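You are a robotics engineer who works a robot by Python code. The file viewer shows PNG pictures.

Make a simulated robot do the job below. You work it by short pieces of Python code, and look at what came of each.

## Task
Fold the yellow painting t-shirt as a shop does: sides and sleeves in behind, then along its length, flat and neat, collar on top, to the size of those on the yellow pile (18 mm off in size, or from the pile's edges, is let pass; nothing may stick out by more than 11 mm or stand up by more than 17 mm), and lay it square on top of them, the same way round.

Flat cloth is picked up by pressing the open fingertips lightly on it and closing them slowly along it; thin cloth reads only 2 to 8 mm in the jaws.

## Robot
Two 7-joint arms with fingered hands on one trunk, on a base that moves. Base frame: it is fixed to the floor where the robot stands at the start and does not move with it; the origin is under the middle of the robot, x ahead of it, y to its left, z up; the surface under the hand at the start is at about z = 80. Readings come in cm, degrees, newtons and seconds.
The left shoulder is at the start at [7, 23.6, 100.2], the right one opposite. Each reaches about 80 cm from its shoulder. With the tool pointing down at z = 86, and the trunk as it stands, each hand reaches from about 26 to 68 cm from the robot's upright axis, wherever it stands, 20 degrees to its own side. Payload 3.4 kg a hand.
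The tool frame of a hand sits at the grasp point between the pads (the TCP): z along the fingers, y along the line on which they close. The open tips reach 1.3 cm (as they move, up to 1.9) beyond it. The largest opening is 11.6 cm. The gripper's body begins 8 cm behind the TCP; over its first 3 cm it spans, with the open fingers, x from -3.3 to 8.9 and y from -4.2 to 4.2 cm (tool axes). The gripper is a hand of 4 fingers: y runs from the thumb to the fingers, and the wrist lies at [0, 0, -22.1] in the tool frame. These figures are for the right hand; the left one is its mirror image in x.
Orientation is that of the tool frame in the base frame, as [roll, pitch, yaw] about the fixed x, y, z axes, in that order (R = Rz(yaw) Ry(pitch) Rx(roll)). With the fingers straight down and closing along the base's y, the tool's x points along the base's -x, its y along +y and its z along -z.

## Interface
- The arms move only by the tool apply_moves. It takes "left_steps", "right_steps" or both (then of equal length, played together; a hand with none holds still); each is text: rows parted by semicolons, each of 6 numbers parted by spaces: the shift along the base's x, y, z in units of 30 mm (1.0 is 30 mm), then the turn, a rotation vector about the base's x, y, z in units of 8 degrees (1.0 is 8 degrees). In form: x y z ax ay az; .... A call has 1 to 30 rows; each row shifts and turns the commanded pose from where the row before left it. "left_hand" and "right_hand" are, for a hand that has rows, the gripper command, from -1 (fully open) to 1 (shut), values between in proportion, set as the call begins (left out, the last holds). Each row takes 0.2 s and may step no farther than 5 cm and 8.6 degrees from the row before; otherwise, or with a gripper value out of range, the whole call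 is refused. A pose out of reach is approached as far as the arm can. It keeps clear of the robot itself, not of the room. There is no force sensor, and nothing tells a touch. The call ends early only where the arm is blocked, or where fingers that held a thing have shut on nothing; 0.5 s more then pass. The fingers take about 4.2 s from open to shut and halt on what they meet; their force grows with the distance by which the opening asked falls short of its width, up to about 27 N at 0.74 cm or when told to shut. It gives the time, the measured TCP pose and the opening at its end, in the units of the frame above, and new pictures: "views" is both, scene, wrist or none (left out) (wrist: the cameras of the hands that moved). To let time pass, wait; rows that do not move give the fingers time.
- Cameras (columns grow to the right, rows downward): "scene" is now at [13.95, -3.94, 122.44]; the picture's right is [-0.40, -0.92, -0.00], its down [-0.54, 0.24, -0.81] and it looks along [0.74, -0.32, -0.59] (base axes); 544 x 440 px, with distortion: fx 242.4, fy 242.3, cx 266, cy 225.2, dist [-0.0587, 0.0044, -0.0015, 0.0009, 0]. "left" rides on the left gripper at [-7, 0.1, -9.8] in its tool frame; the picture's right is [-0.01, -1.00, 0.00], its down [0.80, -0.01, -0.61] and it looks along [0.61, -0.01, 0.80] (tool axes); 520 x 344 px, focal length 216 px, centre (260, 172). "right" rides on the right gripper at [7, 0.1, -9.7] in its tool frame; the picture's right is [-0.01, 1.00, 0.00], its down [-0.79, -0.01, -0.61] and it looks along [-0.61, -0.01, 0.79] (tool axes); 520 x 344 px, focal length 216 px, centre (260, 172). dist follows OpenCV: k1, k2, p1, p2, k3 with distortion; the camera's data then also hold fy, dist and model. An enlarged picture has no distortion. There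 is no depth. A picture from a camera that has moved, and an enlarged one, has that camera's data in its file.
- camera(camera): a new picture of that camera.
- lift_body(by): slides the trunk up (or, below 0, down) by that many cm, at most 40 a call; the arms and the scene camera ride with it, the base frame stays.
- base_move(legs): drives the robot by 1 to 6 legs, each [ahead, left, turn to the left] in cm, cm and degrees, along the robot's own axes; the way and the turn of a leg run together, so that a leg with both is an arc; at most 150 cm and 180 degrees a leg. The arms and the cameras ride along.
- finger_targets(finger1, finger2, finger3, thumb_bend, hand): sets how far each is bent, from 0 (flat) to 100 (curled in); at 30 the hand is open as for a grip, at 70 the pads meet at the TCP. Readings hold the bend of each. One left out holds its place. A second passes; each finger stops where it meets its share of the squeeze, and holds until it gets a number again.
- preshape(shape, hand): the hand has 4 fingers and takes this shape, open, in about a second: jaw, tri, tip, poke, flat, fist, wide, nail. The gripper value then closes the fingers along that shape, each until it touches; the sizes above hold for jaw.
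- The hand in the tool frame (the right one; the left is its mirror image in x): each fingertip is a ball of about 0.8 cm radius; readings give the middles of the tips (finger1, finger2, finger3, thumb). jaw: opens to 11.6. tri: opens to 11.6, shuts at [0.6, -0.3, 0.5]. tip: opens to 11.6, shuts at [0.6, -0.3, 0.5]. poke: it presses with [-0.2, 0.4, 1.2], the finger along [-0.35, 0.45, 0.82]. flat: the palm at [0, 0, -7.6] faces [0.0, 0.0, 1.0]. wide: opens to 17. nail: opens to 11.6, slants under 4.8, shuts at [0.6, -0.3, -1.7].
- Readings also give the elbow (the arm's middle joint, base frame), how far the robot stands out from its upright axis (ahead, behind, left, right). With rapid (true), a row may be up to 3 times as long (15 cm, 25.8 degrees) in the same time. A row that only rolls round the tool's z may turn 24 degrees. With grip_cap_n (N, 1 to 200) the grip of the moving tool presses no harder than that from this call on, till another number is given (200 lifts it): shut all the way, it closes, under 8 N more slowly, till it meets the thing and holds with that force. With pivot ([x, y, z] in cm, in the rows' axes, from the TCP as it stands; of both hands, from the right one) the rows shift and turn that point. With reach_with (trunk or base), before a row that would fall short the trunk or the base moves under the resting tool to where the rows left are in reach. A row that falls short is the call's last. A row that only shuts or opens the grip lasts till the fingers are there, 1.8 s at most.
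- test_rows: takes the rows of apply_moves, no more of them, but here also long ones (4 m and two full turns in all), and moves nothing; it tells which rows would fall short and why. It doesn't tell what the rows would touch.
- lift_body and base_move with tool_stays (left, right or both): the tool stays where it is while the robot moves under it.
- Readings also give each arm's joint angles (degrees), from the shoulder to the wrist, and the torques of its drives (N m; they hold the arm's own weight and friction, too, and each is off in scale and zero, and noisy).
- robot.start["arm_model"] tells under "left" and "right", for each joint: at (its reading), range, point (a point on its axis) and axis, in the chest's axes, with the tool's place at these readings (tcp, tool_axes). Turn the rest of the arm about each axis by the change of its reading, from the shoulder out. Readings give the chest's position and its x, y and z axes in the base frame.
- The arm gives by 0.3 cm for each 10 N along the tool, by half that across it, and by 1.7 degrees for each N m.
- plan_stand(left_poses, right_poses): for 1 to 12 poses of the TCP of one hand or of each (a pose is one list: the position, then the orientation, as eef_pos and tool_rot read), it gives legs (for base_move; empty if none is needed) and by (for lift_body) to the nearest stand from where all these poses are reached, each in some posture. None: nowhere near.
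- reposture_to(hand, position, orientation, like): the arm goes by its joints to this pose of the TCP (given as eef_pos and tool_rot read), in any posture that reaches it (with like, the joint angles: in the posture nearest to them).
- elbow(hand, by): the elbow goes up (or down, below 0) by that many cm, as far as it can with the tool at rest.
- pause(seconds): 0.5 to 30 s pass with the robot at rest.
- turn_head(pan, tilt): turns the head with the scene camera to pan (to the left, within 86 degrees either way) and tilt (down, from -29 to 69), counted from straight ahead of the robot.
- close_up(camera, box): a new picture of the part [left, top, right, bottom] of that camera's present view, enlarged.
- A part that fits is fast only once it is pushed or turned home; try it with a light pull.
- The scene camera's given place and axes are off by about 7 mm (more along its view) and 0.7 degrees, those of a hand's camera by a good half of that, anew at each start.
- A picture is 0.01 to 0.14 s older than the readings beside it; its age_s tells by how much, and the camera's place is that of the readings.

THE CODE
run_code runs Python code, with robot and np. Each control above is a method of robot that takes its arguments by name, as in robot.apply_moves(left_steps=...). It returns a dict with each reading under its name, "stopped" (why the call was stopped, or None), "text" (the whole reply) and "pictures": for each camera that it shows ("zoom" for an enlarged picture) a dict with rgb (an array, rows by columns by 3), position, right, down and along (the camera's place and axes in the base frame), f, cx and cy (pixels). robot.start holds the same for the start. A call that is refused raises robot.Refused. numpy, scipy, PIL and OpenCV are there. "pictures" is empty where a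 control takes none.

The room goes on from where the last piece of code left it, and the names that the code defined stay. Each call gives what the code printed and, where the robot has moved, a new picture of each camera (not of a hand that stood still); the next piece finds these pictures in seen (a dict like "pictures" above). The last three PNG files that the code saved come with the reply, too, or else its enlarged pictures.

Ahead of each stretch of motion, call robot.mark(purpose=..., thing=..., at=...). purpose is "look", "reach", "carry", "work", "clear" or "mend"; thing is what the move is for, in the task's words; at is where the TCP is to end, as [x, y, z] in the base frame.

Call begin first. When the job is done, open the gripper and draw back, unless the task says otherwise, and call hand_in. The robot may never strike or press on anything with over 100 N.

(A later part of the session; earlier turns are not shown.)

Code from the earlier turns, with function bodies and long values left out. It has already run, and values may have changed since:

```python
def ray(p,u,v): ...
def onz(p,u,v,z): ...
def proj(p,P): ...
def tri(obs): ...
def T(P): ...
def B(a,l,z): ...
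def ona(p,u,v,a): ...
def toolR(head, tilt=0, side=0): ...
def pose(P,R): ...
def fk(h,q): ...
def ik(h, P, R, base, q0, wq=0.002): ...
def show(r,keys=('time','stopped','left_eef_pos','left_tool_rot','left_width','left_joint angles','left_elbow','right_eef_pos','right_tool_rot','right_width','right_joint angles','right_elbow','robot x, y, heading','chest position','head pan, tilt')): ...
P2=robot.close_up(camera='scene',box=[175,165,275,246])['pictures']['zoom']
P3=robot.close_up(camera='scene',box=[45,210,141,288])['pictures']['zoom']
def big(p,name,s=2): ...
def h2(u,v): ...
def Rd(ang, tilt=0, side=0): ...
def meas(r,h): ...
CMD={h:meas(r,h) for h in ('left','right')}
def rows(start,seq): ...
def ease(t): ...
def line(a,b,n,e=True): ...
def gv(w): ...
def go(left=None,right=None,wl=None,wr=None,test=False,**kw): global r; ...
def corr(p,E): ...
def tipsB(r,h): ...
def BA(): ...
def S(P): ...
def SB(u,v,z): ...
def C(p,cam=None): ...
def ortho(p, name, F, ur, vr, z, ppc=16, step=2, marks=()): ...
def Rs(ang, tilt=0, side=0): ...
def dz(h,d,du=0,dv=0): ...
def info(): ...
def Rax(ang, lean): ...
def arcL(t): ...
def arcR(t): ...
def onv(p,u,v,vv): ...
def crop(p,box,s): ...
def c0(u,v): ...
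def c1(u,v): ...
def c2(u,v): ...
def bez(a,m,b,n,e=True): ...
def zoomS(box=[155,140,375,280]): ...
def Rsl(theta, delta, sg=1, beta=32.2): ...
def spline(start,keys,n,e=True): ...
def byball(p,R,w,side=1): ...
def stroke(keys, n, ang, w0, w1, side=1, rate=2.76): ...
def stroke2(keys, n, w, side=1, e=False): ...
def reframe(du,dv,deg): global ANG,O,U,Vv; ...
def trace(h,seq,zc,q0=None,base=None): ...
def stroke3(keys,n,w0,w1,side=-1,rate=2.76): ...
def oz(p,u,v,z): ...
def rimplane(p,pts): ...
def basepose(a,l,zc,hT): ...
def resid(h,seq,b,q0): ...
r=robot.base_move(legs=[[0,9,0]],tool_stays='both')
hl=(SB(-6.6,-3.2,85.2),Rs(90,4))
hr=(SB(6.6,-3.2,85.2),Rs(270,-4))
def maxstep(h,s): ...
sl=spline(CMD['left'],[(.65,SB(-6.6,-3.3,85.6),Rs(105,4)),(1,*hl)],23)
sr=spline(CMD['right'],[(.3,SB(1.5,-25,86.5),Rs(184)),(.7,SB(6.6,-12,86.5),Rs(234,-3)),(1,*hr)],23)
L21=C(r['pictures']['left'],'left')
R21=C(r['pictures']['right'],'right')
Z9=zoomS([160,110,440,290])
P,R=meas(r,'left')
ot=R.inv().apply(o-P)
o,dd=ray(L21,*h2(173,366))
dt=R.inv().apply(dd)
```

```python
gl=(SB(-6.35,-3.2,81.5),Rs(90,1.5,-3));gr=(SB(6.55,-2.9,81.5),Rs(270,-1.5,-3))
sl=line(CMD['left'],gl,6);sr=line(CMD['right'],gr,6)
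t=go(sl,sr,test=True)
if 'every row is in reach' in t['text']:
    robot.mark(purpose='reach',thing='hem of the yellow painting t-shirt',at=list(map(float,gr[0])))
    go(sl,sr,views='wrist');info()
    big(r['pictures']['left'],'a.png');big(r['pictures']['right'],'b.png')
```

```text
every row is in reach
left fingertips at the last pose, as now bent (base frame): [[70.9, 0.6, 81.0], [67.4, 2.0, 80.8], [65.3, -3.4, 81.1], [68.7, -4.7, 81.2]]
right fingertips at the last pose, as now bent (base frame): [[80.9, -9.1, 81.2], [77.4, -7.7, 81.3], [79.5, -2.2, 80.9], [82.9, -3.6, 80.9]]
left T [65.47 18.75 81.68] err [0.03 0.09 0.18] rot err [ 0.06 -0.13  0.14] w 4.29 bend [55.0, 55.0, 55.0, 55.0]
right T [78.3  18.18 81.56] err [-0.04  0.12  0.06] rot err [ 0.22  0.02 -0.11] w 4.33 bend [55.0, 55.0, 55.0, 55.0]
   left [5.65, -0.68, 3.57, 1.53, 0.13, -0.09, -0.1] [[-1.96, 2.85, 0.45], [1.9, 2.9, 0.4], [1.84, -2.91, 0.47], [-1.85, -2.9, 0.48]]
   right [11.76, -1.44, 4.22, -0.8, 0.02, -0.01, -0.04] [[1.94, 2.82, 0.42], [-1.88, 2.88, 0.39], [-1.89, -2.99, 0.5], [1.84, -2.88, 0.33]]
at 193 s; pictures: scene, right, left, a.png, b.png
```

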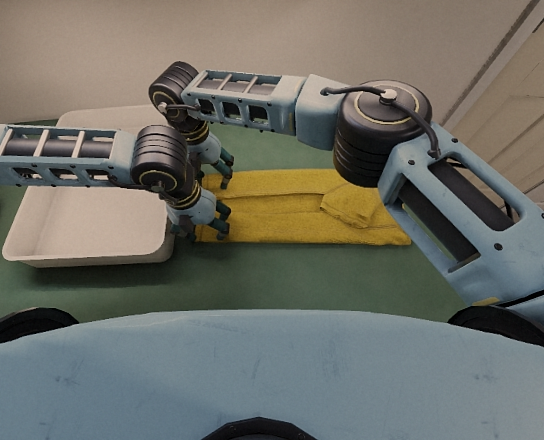

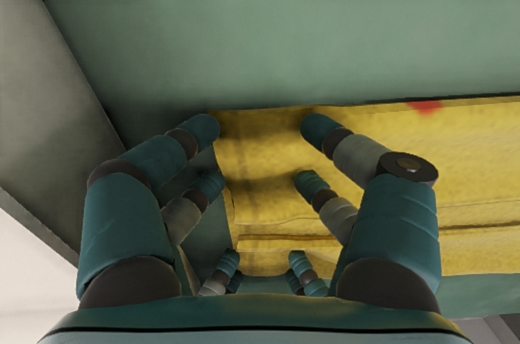

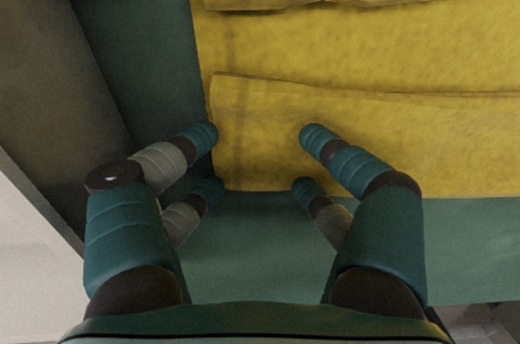

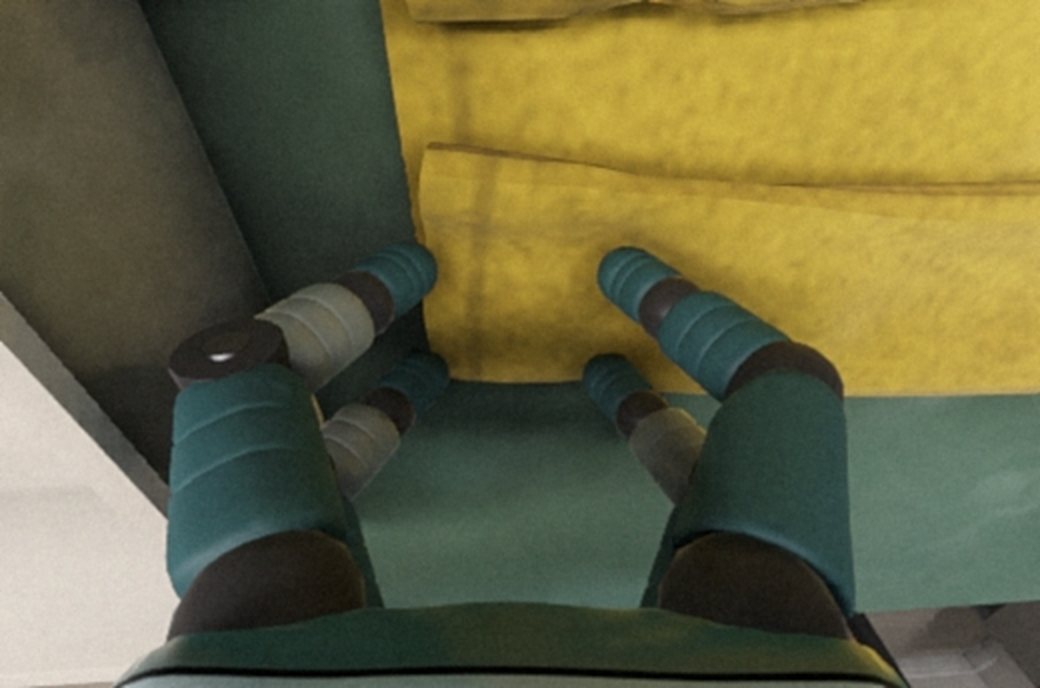

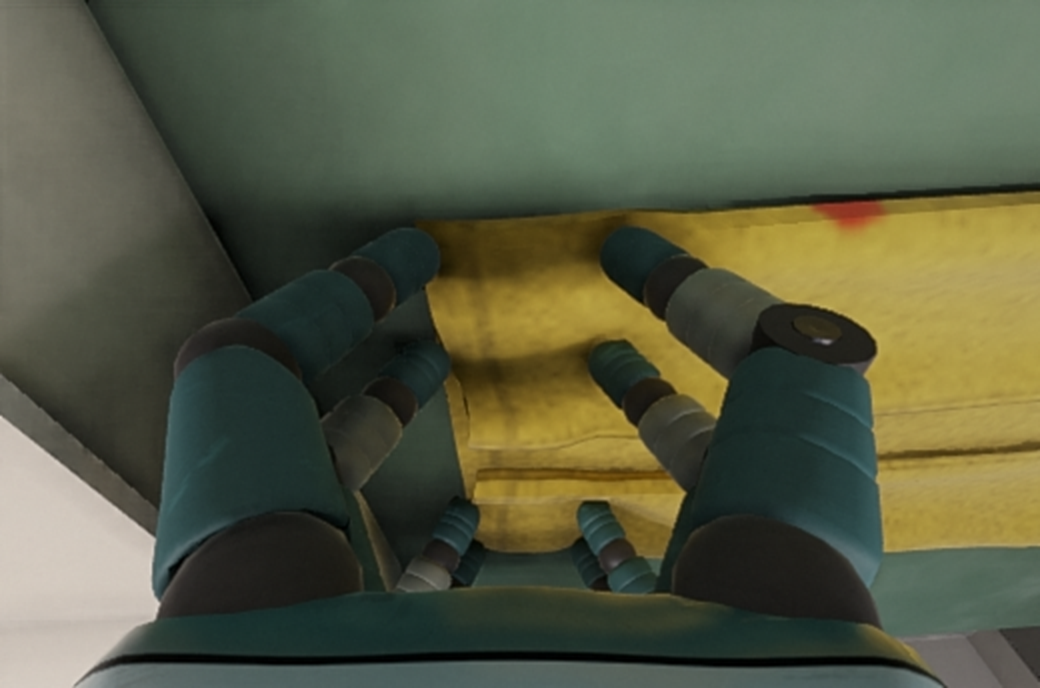

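```python
robot.mark(purpose='work',thing='fold the yellow painting t-shirt along its length',at=list(map(float,SB(6.55,-7.5,85.5))))
a=dz('left',0.05,0,-1.8);b=dz('right',-0.03,0,-1.8)
go(line(CMD['left'],a,8,False)+[a],line(CMD['right'],b,8,False)+[b],wl=0,wr=0,views='wrist');info()
big(r['pictures']['left'],'a.png');big(r['pictures']['right'],'b.png')
```

```text
left T [65.31 16.94 81.64] err [-0.01  0.08  0.09] rot err [-0.09  0.03  0.14] w 0.23 bend [63.0, 63.0, 75.0, 70.0]
right T [78.2  16.35 81.63] err [-0.01  0.09  0.16] rot err [ 0.3   0.21 -0.01] w 0.0 bend [65.0, 69.0, 70.0, 70.0]
   left [6.67, -0.34, 4.25, 1.13, -0.1, 0.21, 0.02] [[-1.92, 1.95, 0.29], [1.87, 1.94, 0.21], [1.89, 0.25, 0.09], [-1.91, 0.04, 0.26]]
   right [12.21, -0.71, 4.12, -0.09, -0.14, -0.18, 0.05] [[1.88, 1.62, 0.26], [-1.88, 0.97, 0.54], [-1.91, -0.72, 0.44], [1.78, 0.12, 0.13]]
at 196 s; pictures: scene, right, left, a.png, b.png
```

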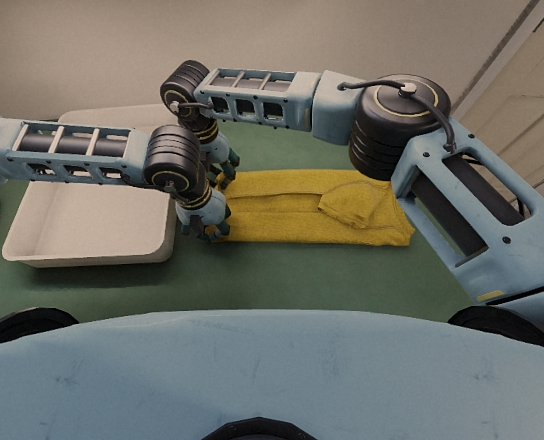

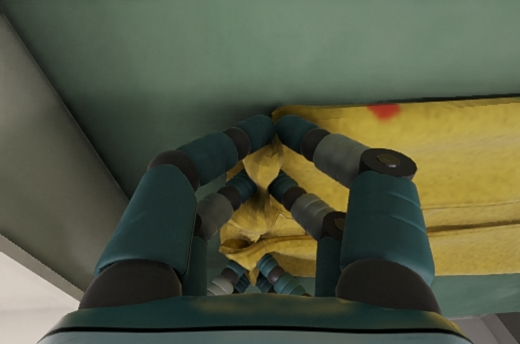

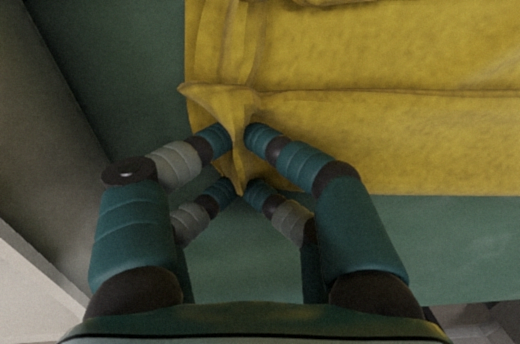

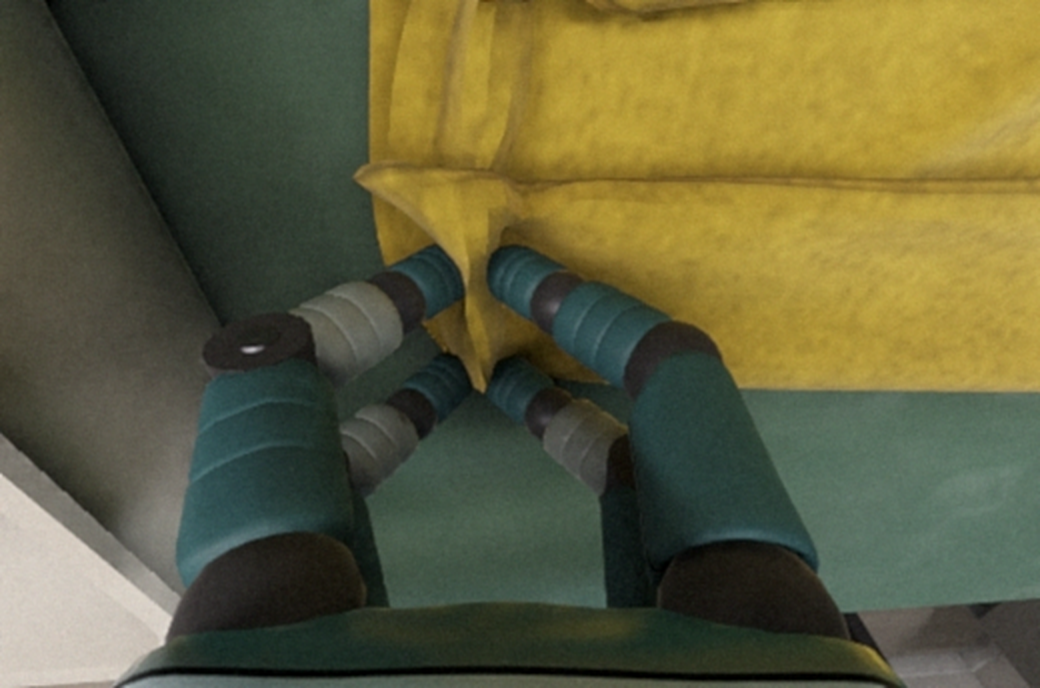

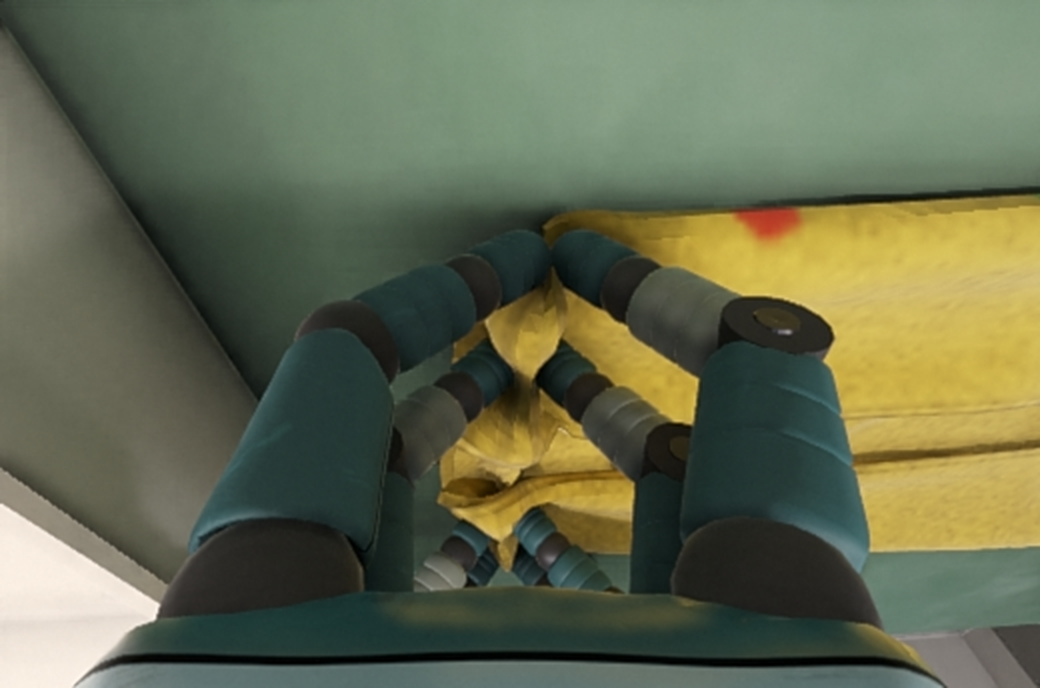

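```python
def both(v,z,side,uu=(-6.35,6.55),dv=(0,0),tl=(1.5,-1.5)):
    return (SB(uu[0],v+dv[0],z),Rs(90,tl[0],side)),(SB(uu[1],v+dv[1],z),Rs(270,tl[1],side))
def path2(keys,n,e=True):
    kl=[(k[0],*k[1][0]) for k in keys];kr=[(k[0],*k[1][1]) for k in keys]
    return spline(CMD['left'],kl,n,e),spline(CMD['right'],kr,n,e)
sl,sr=path2([(.3,both(-7.0,84.2,-1,dv=(-.3,0))),(1,both(-15.5,91.0,4,dv=(-.6,0)))],12)
t=go(sl,sr,test=True)
if 'every row is in reach' in t['text']:
    robot.mark(purpose='work',thing='fold the yellow painting t-shirt along its length',at=list(map(float,sr[-1][0])))
    go(sl,sr,views='wrist');info()
    big(r['pictures']['left'],'a.png');big(r['pictures']['right'],'b.png')
    q=robot.close_up(camera='scene',box=[190,110,430,290])['pictures']['zoom'];big(q,'c.png')
```

```text
every row is in reach
left fingertips at the last pose, as now bent (base frame): [[65.9, -12.3, 90.9], [62.4, -10.9, 90.8], [61.8, -12.4, 90.8], [65.3, -13.9, 90.7]]
right fingertips at the last pose, as now bent (base frame): [[76.9, -19.6, 90.7], [73.6, -17.4, 90.5], [74.2, -15.9, 90.6], [77.3, -18.1, 90.8]]
left T [64.59  5.85 91.  ] err [0.04 0.06 0.  ] rot err [-0.   -0.    0.02] w 0.17 bend [63.0, 63.0, 75.0, 70.0]
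right T [77.48  5.56 90.98] err [ 0.03  0.07 -0.02] rot err [ 0.04  0.1  -0.09] w 0.0 bend [65.0, 71.0, 68.0, 71.0]
   left [8.46, 1.76, 5.37, -0.39, -0.03, 0.18, -0.04] [[-1.92, 1.95, 0.29], [1.85, 1.85, 0.4], [1.89, 0.25, 0.09], [-1.9, 0.22, 0.26]]
   right [13.91, -0.65, 6.94, -0.86, 0.05, 0.06, 0.0] [[1.88, 1.62, 0.26], [-1.85, 0.62, 0.46], [-1.79, -0.96, 0.68], [1.78, 0.12, 0.13]]
at 203 s; pictures: scene, right, left, a.png, b.png, c.png
```

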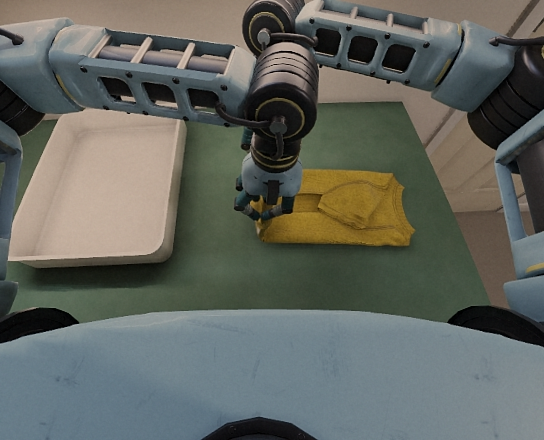

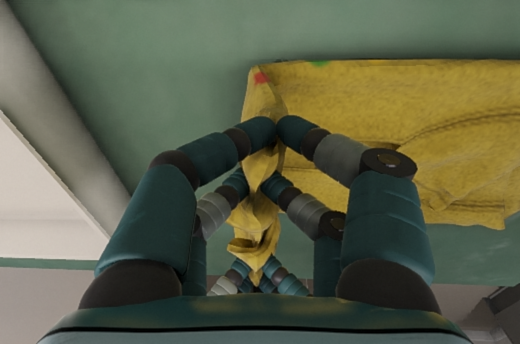

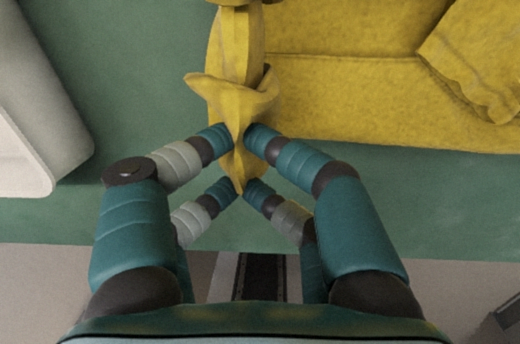

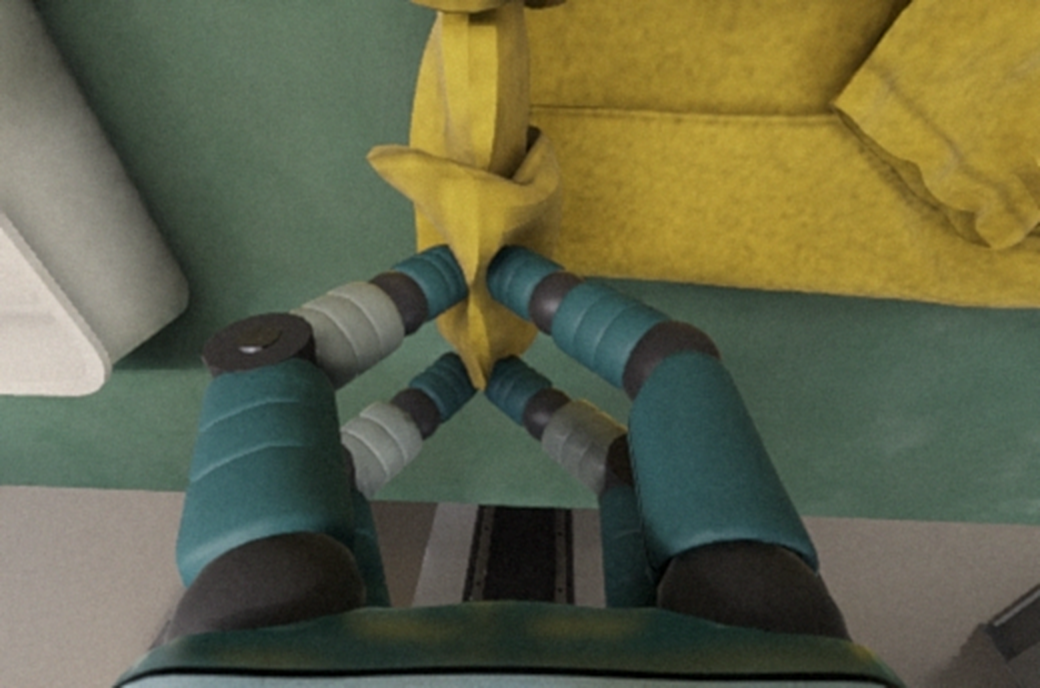

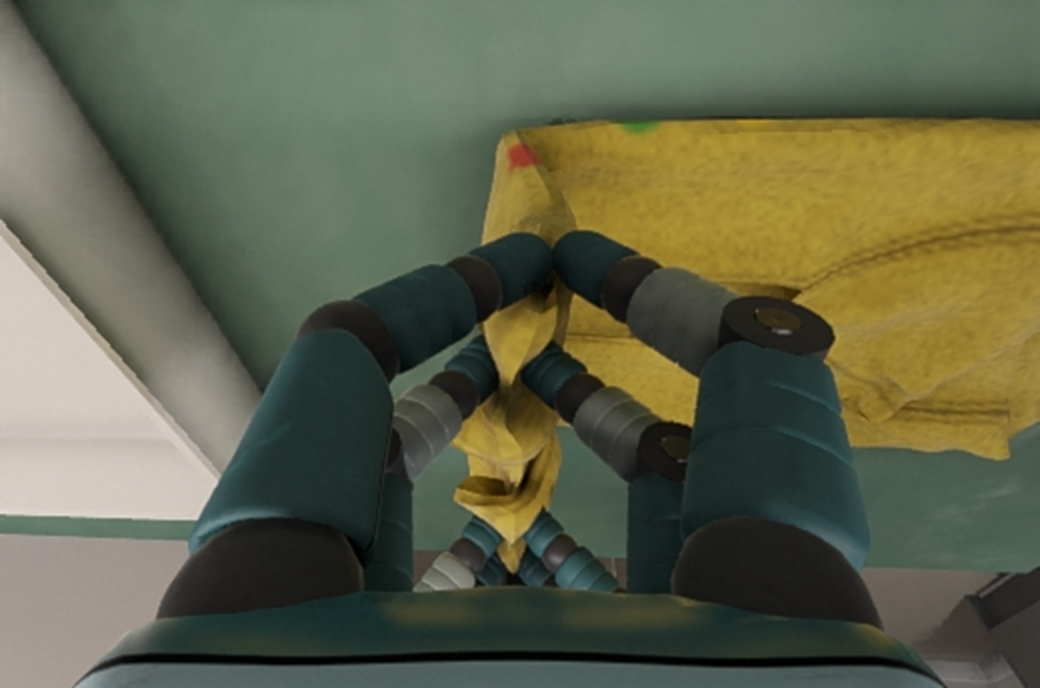

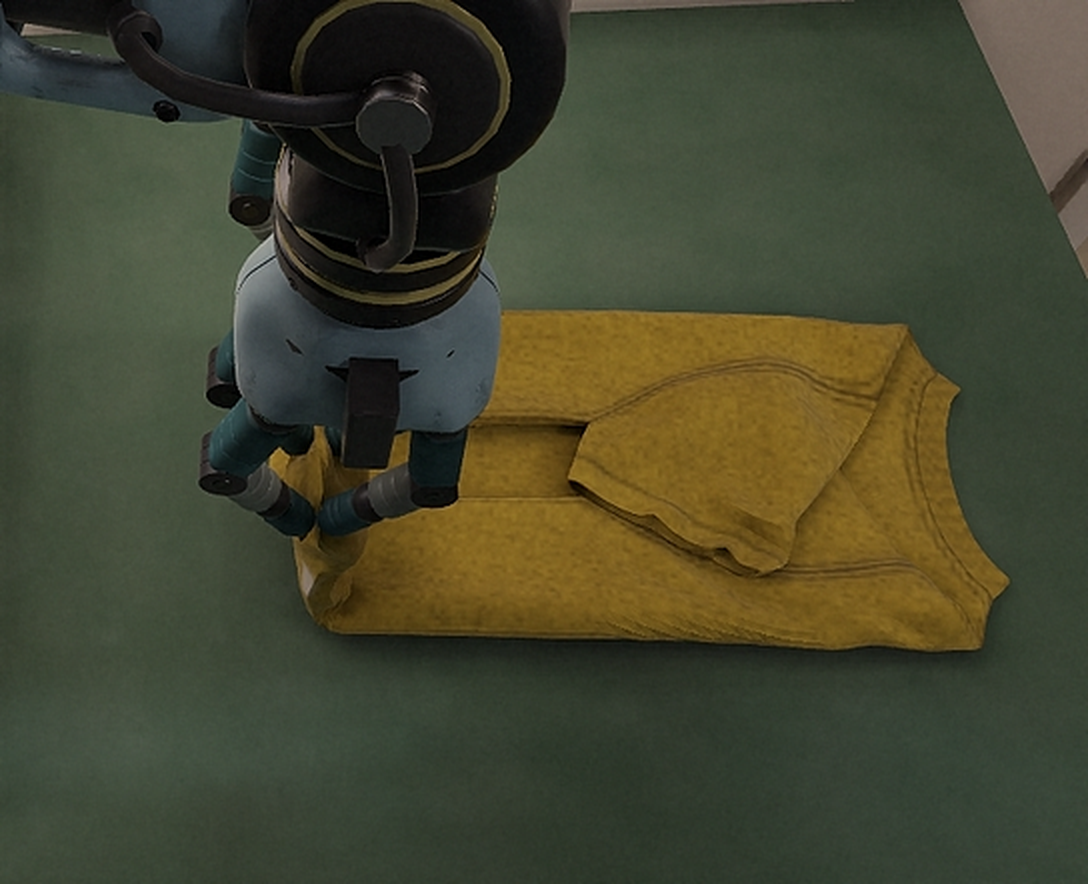

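```python
sl,sr=path2([(1,both(-19.5,93.4,10,dv=(-.9,0),tl=(1.5,-.5)))],5)
t=go(sl,sr,test=True)
if 'every row is in reach' in t['text']:
    robot.mark(purpose='work',thing='fold the yellow painting t-shirt along its length',at=list(map(float,SB(6.55,-29.5,93.4))))
    go(sl,sr)
    r=robot.base_move(legs=[[0,-10,0]]);show(r)
    for h in CMD: CMD[h]=meas(r,h);print(S(CMD[h][0]))
    print(T(r['left_elbow']),T(r['right_elbow']))
    L22=C(robot.camera(camera='left')['pictures']['left'],'left');R22=C(robot.camera(camera='right')['pictures']['right'],'right');big(L22,'a.png');big(R22,'b.png')
    q=robot.close_up(camera='scene',box=[190,110,430,290])['pictures']['zoom'];big(q,'c.png')
```

```text
every row is in reach
left fingertips at the last pose, as now bent (base frame): [[64.4, -16.3, 93.5], [60.8, -14.9, 93.4], [60.3, -16.4, 93.3], [63.8, -17.9, 93.2]]
right fingertips at the last pose, as now bent (base frame): [[75.4, -23.3, 93.0], [72.2, -20.9, 93.0], [72.8, -19.4, 93.0], [75.9, -21.8, 93.2]]
left T [64.32  1.51 93.4 ] err [0.08 0.01 0.  ] rot err [-0.07  0.11  0.07] w 0.17 bend [63.0, 63.0, 76.0, 70.0]
right T [77.22  1.59 93.46] err [0.05 0.09 0.06] rot err [ 0.04  0.1  -0.07] w 0.0 bend [65.0, 71.0, 68.0, 71.0]
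time 206.0 
stopped None 
left_eef_pos [58.43, -26.75, 93.35] [63.71 -8.39 93.35]
left_tool_rot [170.1, 1.5, 158.5] 
left_width 0.17 
left_joint angles [104.2, 2.3, -92.0, 100.9, -76.7, 95.9, 7.2] 
left_elbow [68.2, -2.0, 116.7] 
right_eef_pos [70.75, -30.53, 93.44] [76.6  -8.38 93.44]
right_tool_rot [-170.0, 0.6, -21.2] 
right_width 0.0 
right_joint angles [95.2, 30.0, -87.0, 97.8, -80.8, 85.8, -21.2] 
right_elbow [46.8, -54.4, 112.5] 
robot x, y, heading [29.0, -10.34, -20.7] 
chest position [29.36, -10.71, 110.1] 
head pan, tilt [-0.1, 64.0] 
[ -6.18 -30.3   93.35]
[  6.67 -29.39  93.44]
[ 65.77  18.14 116.7 ] [ 60.73 -38.23 112.5 ]
at 206 s; pictures: scene, right, left, a.png, b.png, c.png
```

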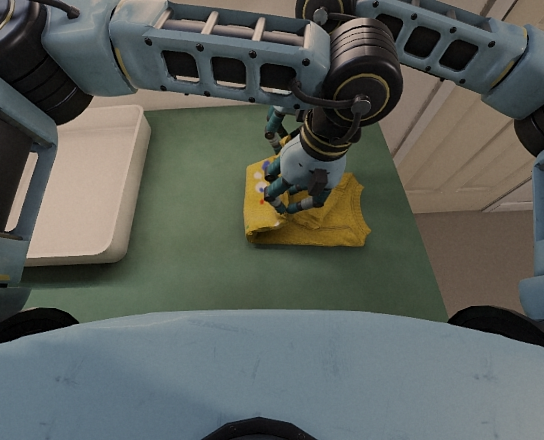

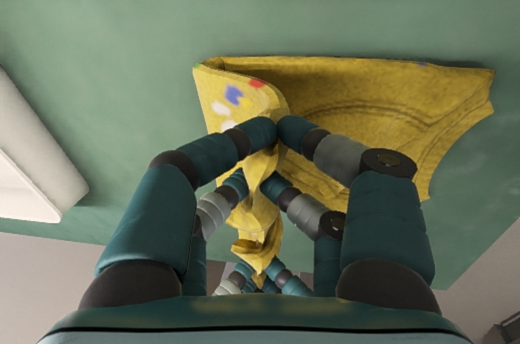

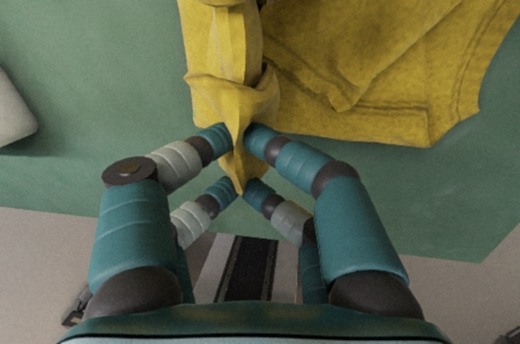

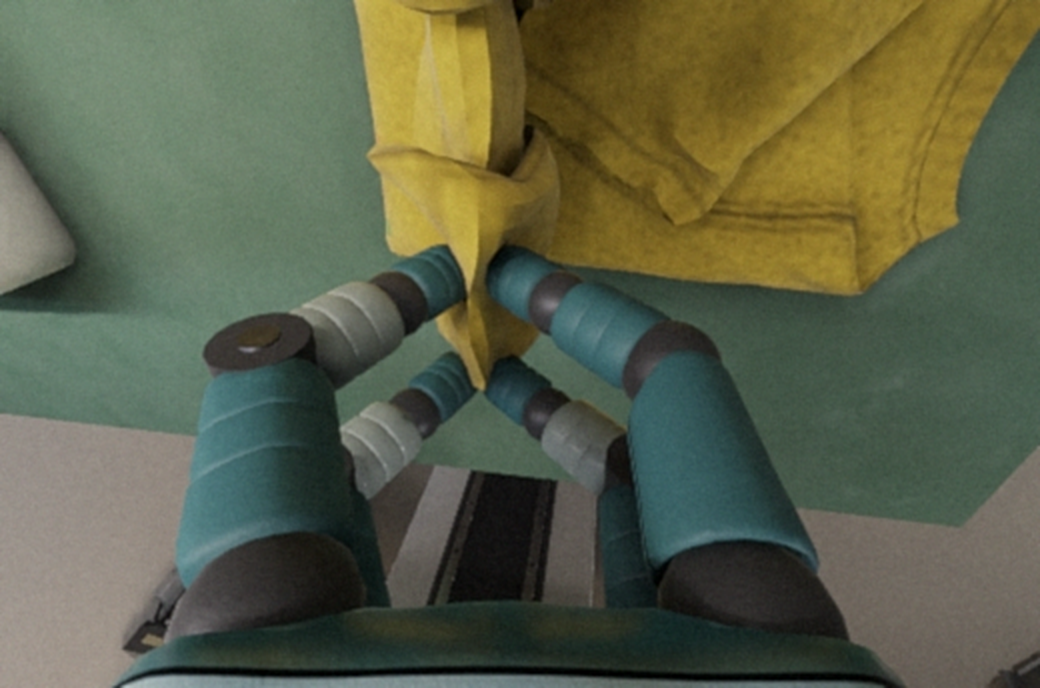

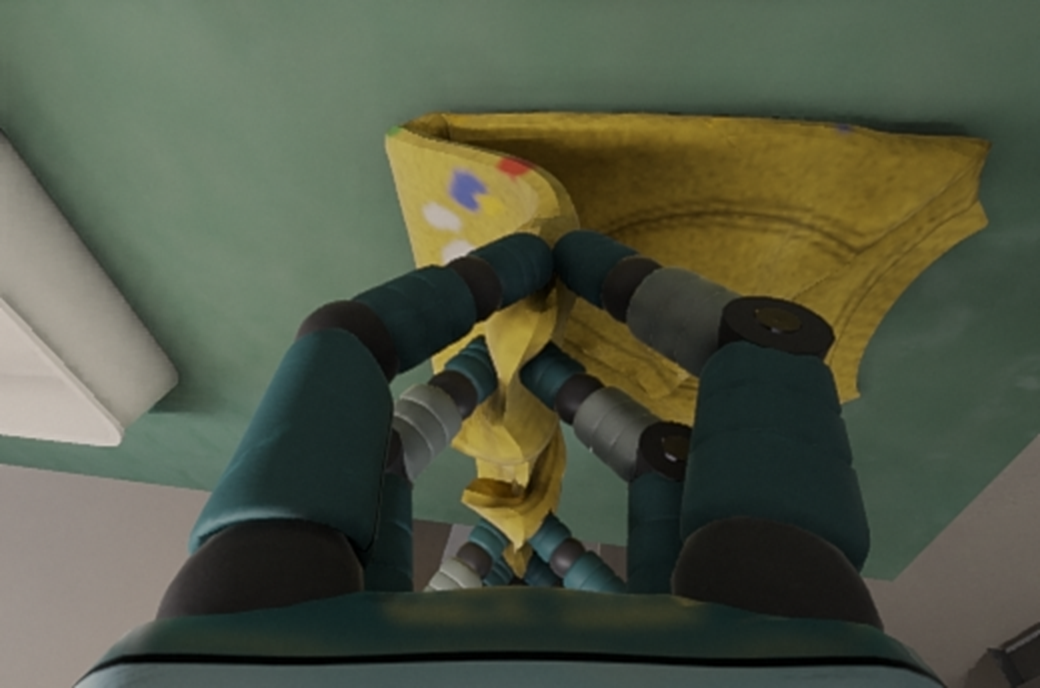

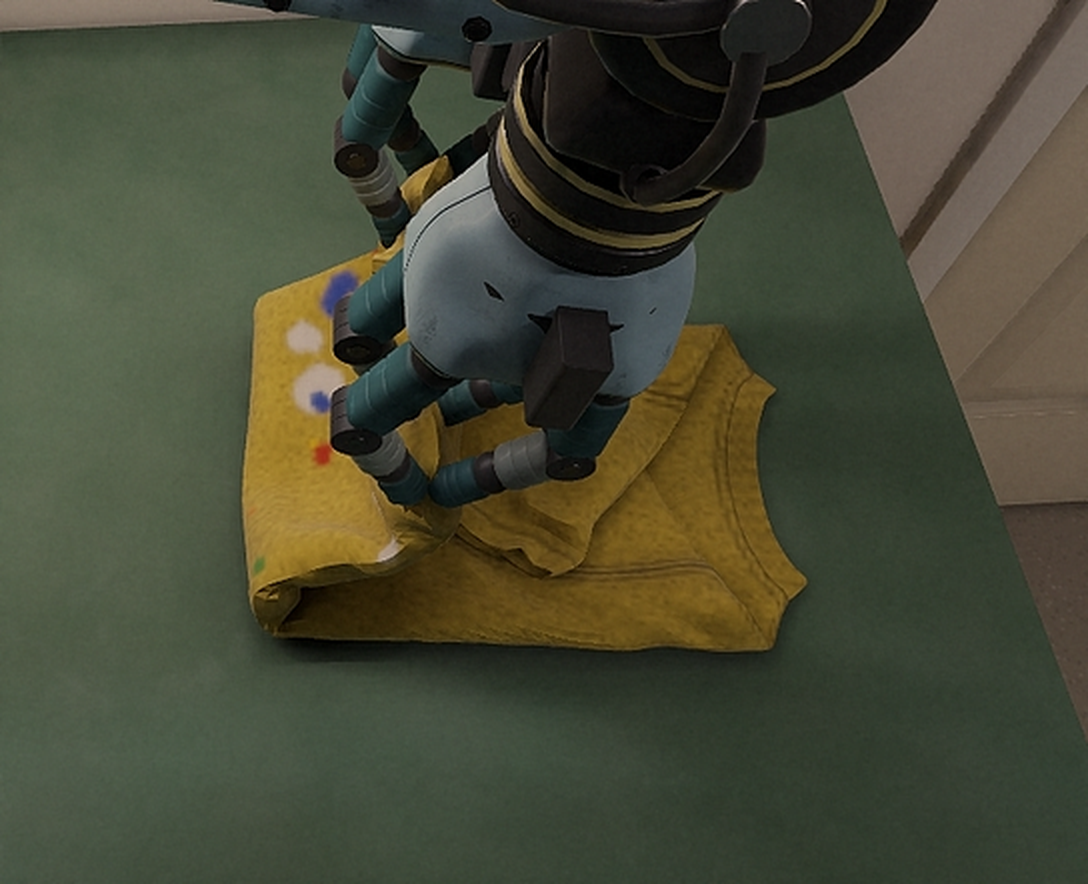

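```python
sl,sr=path2([(.5,both(-35.5,90.3,13,dv=(-.9,0),tl=(1.5,-1))),(1,both(-40.3,85.6,16,dv=(-.9,0)))],11)
t=go(sl,sr,test=True)
if 'every row is in reach' in t['text']:
    robot.mark(purpose='work',thing='fold the yellow painting t-shirt along its length',at=list(map(float,sr[-1][0])))
    go(sl,sr,views='wrist');show(r);print(T(r['left_elbow']),T(r['right_elbow']))
    L22=C(r['pictures']['left'],'left');R22=C(r['pictures']['right'],'right');big(L22,'a.png');big(R22,'b.png')
    Z9=zoomS([200,120,420,290]);big(Z9,'c.png')
```

```text
left hand would fall short: row 10, 11 (row 10: joint 2 at its end (1 is at the shoulder); short by 1.0 cm and 0.0 degrees; no clear posture reaches the last pose from here; it does with the base -7.1 cm ahead and -7.1 to the left; it does with the tool turned by [-14.0, 5.0, 0.0] degrees about the base axes; with reach_with the robot looks for a place from which the rows are in reach)
left fingertips at the last pose, as now bent (base frame): [[56.8, -35.8, 85.9], [53.3, -34.4, 85.8], [52.7, -35.9, 85.6], [56.2, -37.3, 85.4]]
right fingertips at the last pose, as now bent (base frame): [[67.9, -42.7, 84.9], [64.7, -40.4, 85.1], [65.3, -38.9, 85.3], [68.4, -41.3, 85.3]]
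at 206 s; pictures: scene
```

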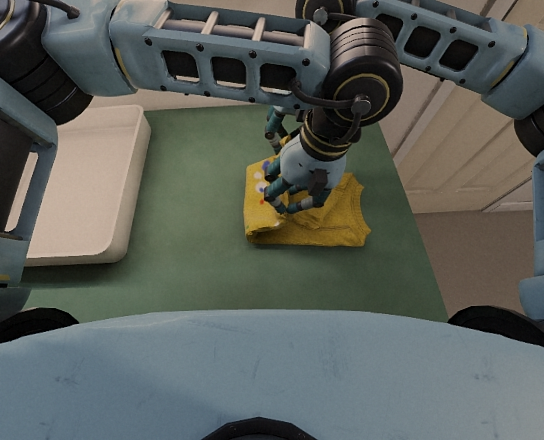

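```python
sl,sr=path2([(.5,both(-35.5,90.3,7,dv=(-.9,0),tl=(1.5,-1))),(1,both(-40.3,85.6,4,dv=(-.9,0)))],11)
e2=both(-43.5,84,0,dv=(-.9,0))
t=go(sl+[e2[0]],sr+[e2[1]],test=True)
t=go(sl,sr,test=True)
if 'every row is in reach' in t['text']:
    robot.mark(purpose='work',thing='fold the yellow painting t-shirt along its length',at=list(map(float,sr[-1][0])))
    go(sl,sr,views='wrist');show(r);print(T(r['left_elbow']),T(r['right_elbow']))
    L22=C(r['pictures']['left'],'left');R22=C(r['pictures']['right'],'right');big(L22,'a.png');big(R22,'b.png')
    Z9=zoomS([200,120,420,290]);big(Z9,'c.png')
```

```text
every row is in reach
left fingertips at the last pose, as now bent (base frame): [[55.6, -38.8, 83.8], [52.1, -37.4, 83.7], [51.5, -38.9, 83.9], [55.0, -40.4, 83.8]]
right fingertips at the last pose, as now bent (base frame): [[66.7, -45.8, 83.8], [63.5, -43.5, 83.7], [64.1, -42.0, 83.4], [67.2, -44.4, 83.8]]
every row is in reach
left fingertips at the last pose, as now bent (base frame): [[56.8, -35.8, 85.5], [53.3, -34.4, 85.4], [52.7, -35.9, 85.5], [56.2, -37.3, 85.4]]
right fingertips at the last pose, as now bent (base frame): [[67.9, -42.8, 85.2], [64.7, -40.5, 85.2], [65.3, -39.0, 85.0], [68.3, -41.4, 85.4]]
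left T [ 62.79 -19.33  85.6 ] err [ 0.01 -0.09  0.  ] rot err [ 0.05 -0.13 -0.08] w 0.17 bend [63.0, 63.0, 75.0, 70.0]
right T [ 75.7  -19.21  85.61] err [-0.02  0.04  0.01] rot err [-0.09  0.04  0.01] w 0.0 bend [65.0, 71.0, 68.0, 71.0]
time 209.6 
stopped None 
left_eef_pos [54.33, -36.94, 85.6] [ 62.79 -19.33  85.6 ]
left_tool_rot [175.9, 1.6, 158.7] 
left_width 0.17 
left_joint angles [95.6, -16.9, -98.4, 80.0, -84.3, 85.3, 5.5] 
left_elbow [63.8, -9.8, 112.2] 
right_eef_pos [66.7, -40.62, 85.61] [ 75.7  -19.21  85.61]
right_tool_rot [-176.1, 1.5, -21.0] 
right_width 0.0 
right_joint angles [89.0, 45.2, -92.7, 104.8, -88.5, 84.2, -30.1] 
right_elbow [41.1, -58.9, 109.6] 
robot x, y, heading [29.0, -10.34, -20.7] 
chest position [29.29, -10.83, 110.1] 
head pan, tilt [-0.1, 64.0] 
[ 63.86   9.39 112.2 ] [ 56.6  -44.21 109.6 ]
at 210 s; pictures: scene, right, left, a.png, b.png, c.png
```

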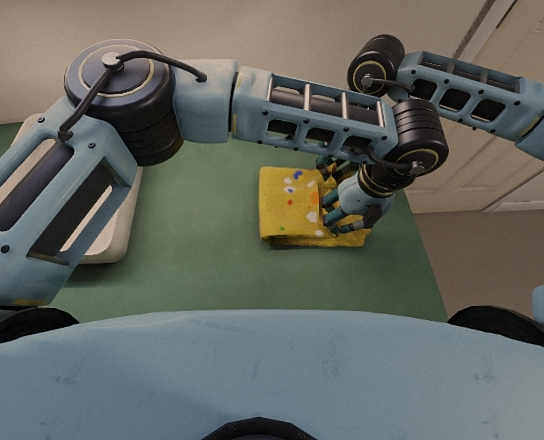

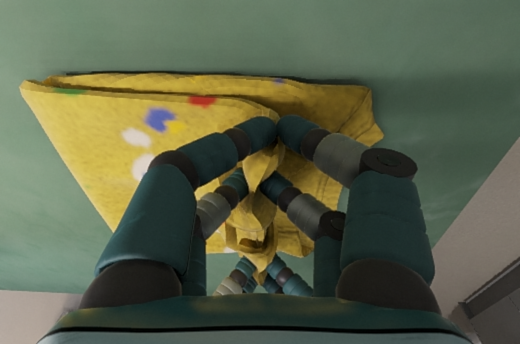

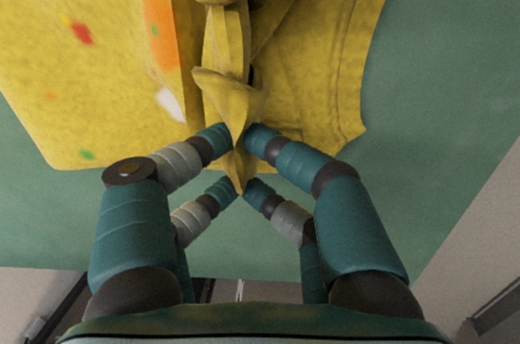

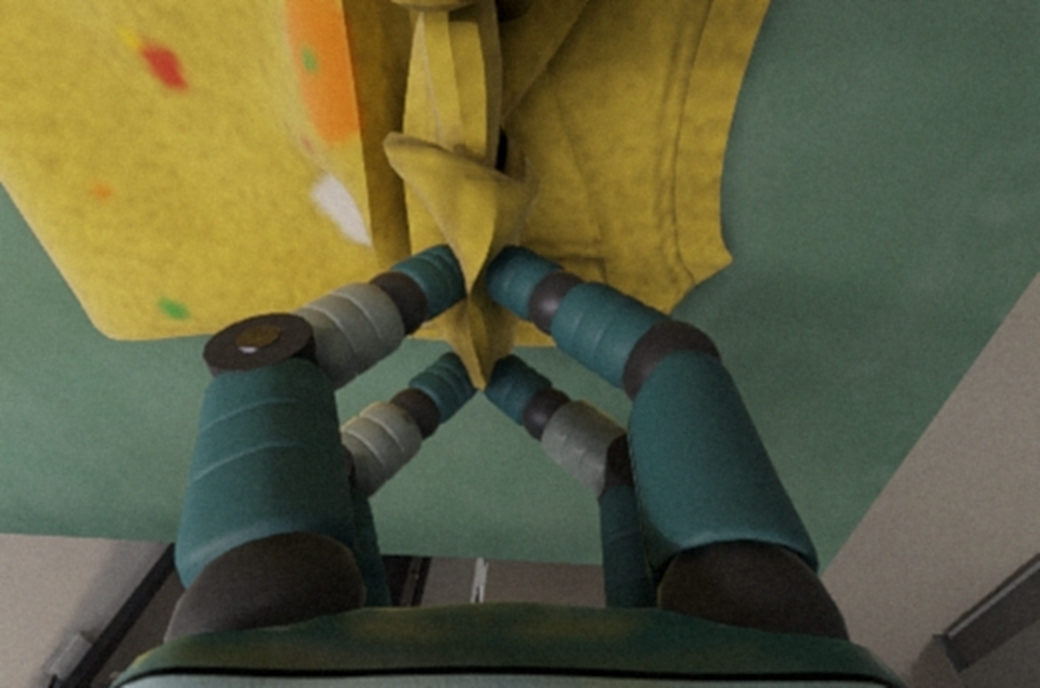

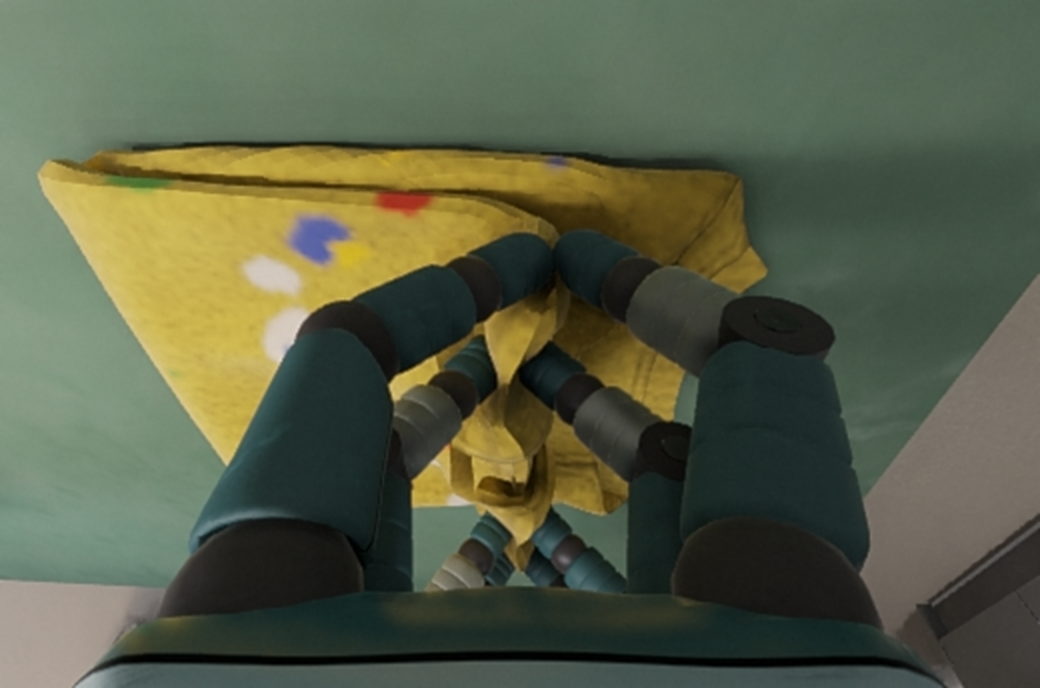

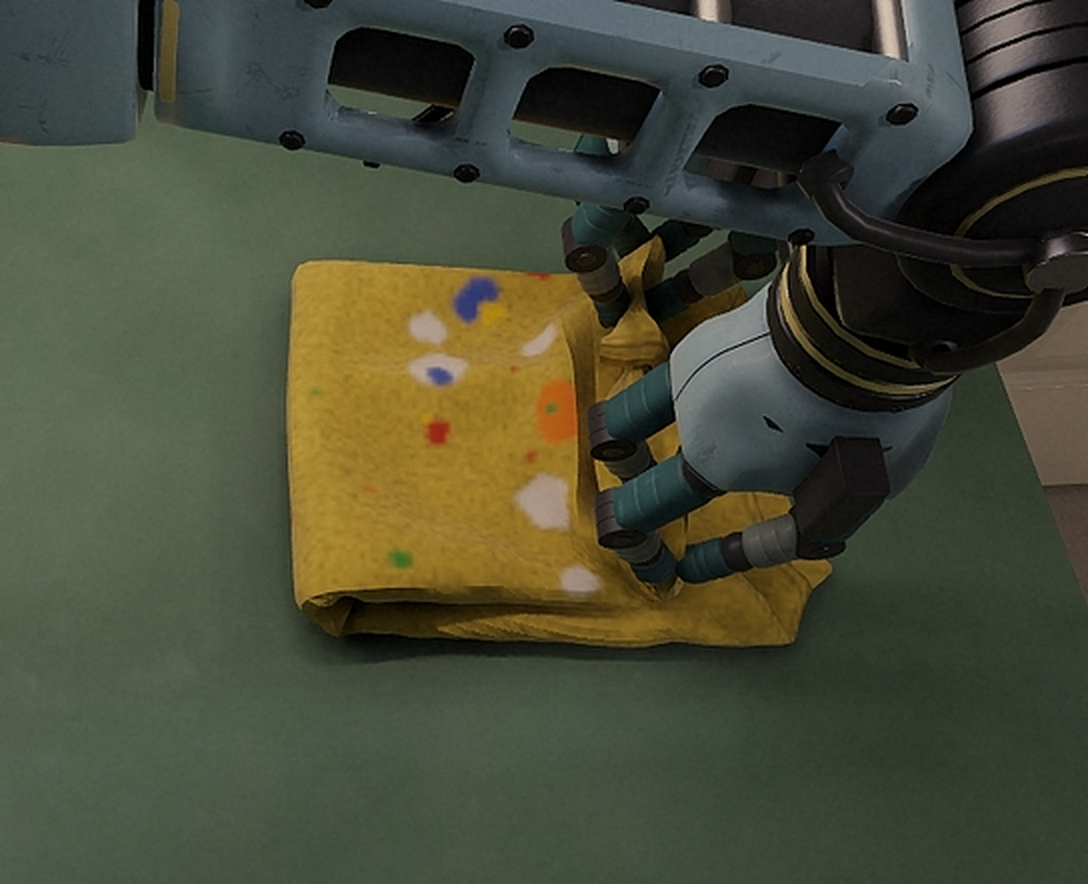

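```python
for n,o in dict(green=[(Z9,*h2(400,558)),(L22,*h2(174,309))],red=[(Z9,*h2(437,432)),(L22,*h2(163,64))],org=[(Z9,*h2(370,489)),(L22,*h2(101,191))],blue=[(Z9,*h2(476,298)),(R22,*h2(320,238))],white=[(Z9,*h2(427,327)),(R22,*h2(272,274))],g2=[(Z9,*h2(315,392)),(R22,*h2(177,375))],gdot=[(Z9,*h2(551,409)),(L22,*h2(309,61))],corner=[(Z9,*h2(297,268)),(R22,*h2(43,175))],tip=[(Z9,*h2(831,569)),(L22,*h2(732,261))]).items():
    X,e=tri(o);print(n,S(X),e)
ortho(Z9,'a.png',SB,(-16,16),(-54,-16),82.3,ppc=26)
robot.mark(purpose='look',thing='yellow pile',at=list(map(float,CMD['right'][0])))
rr=robot.turn_head(pan=66,tilt=32);S5=C(rr['pictures']['scene'],'scene')
print(proj(S5,B(68.5,83,83)))
```

```text
green [ -7.25 -29.18  83.8 ] [0.09, 0.09]
red [ -0.2  -31.1   82.32] [0.06, 0.06]
org [ -3.54 -27.98  83.02] [0.07, 0.07]
blue [  7.51 -33.22  82.28] [0.07, 0.07]
white [  5.95 -30.82  82.05] [0.05, 0.05]
g2 [  1.56 -25.51  83.03] [0.0, 0.0]
gdot [  0.03 -36.06  83.91] [0.08, 0.08]
corner [  9.41 -24.56  82.16] [0.02, 0.02]
tip [ -6.09 -48.72  80.37] [0.06, 0.06]
[[238.17 223.09]]
at 211 s; pictures: scene, a.png
```

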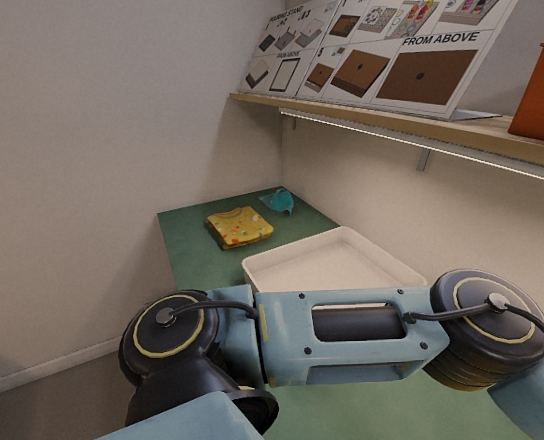

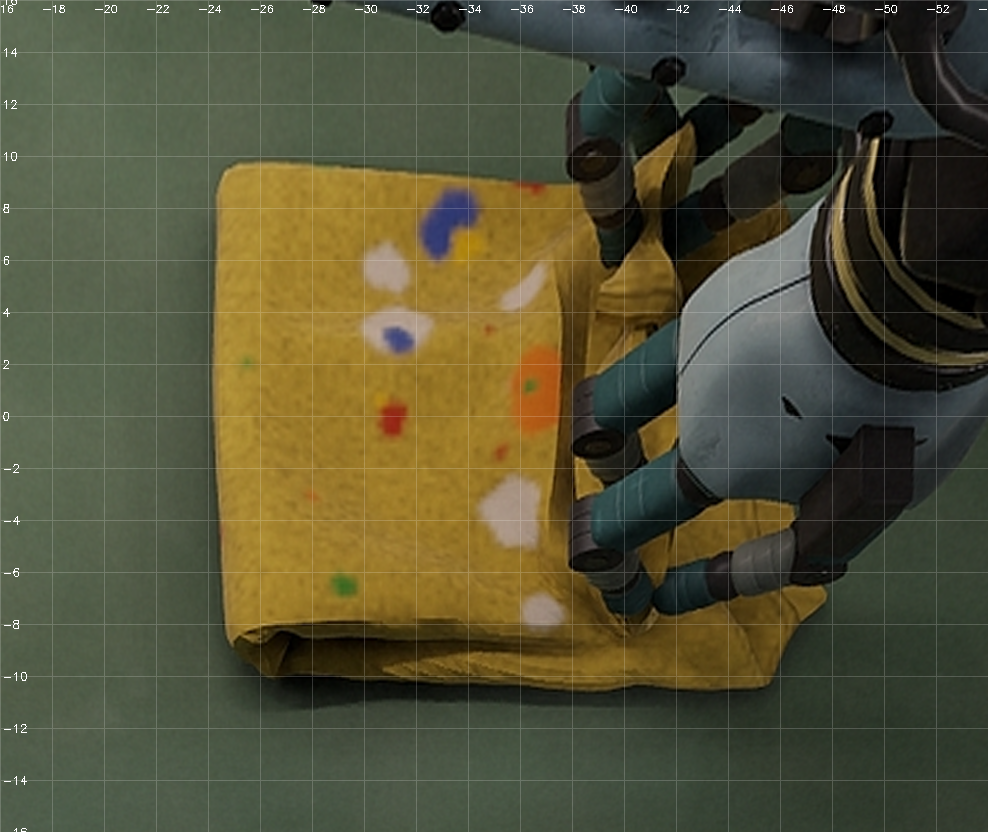

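```python
P5=C(robot.close_up(camera='scene',box=[194,190,286,264])['pictures']['zoom'],'scene');big(P5,'a.png');big(P3,'b.png')
print(T(P5['position']),T(P3['position']),T(P2['position']))
```

```text
[ 40.8    6.29 132.52] [ 28.34   3.1  142.14] [ 12.38   7.26 142.04]
at 211 s; pictures: a.png, b.png
```

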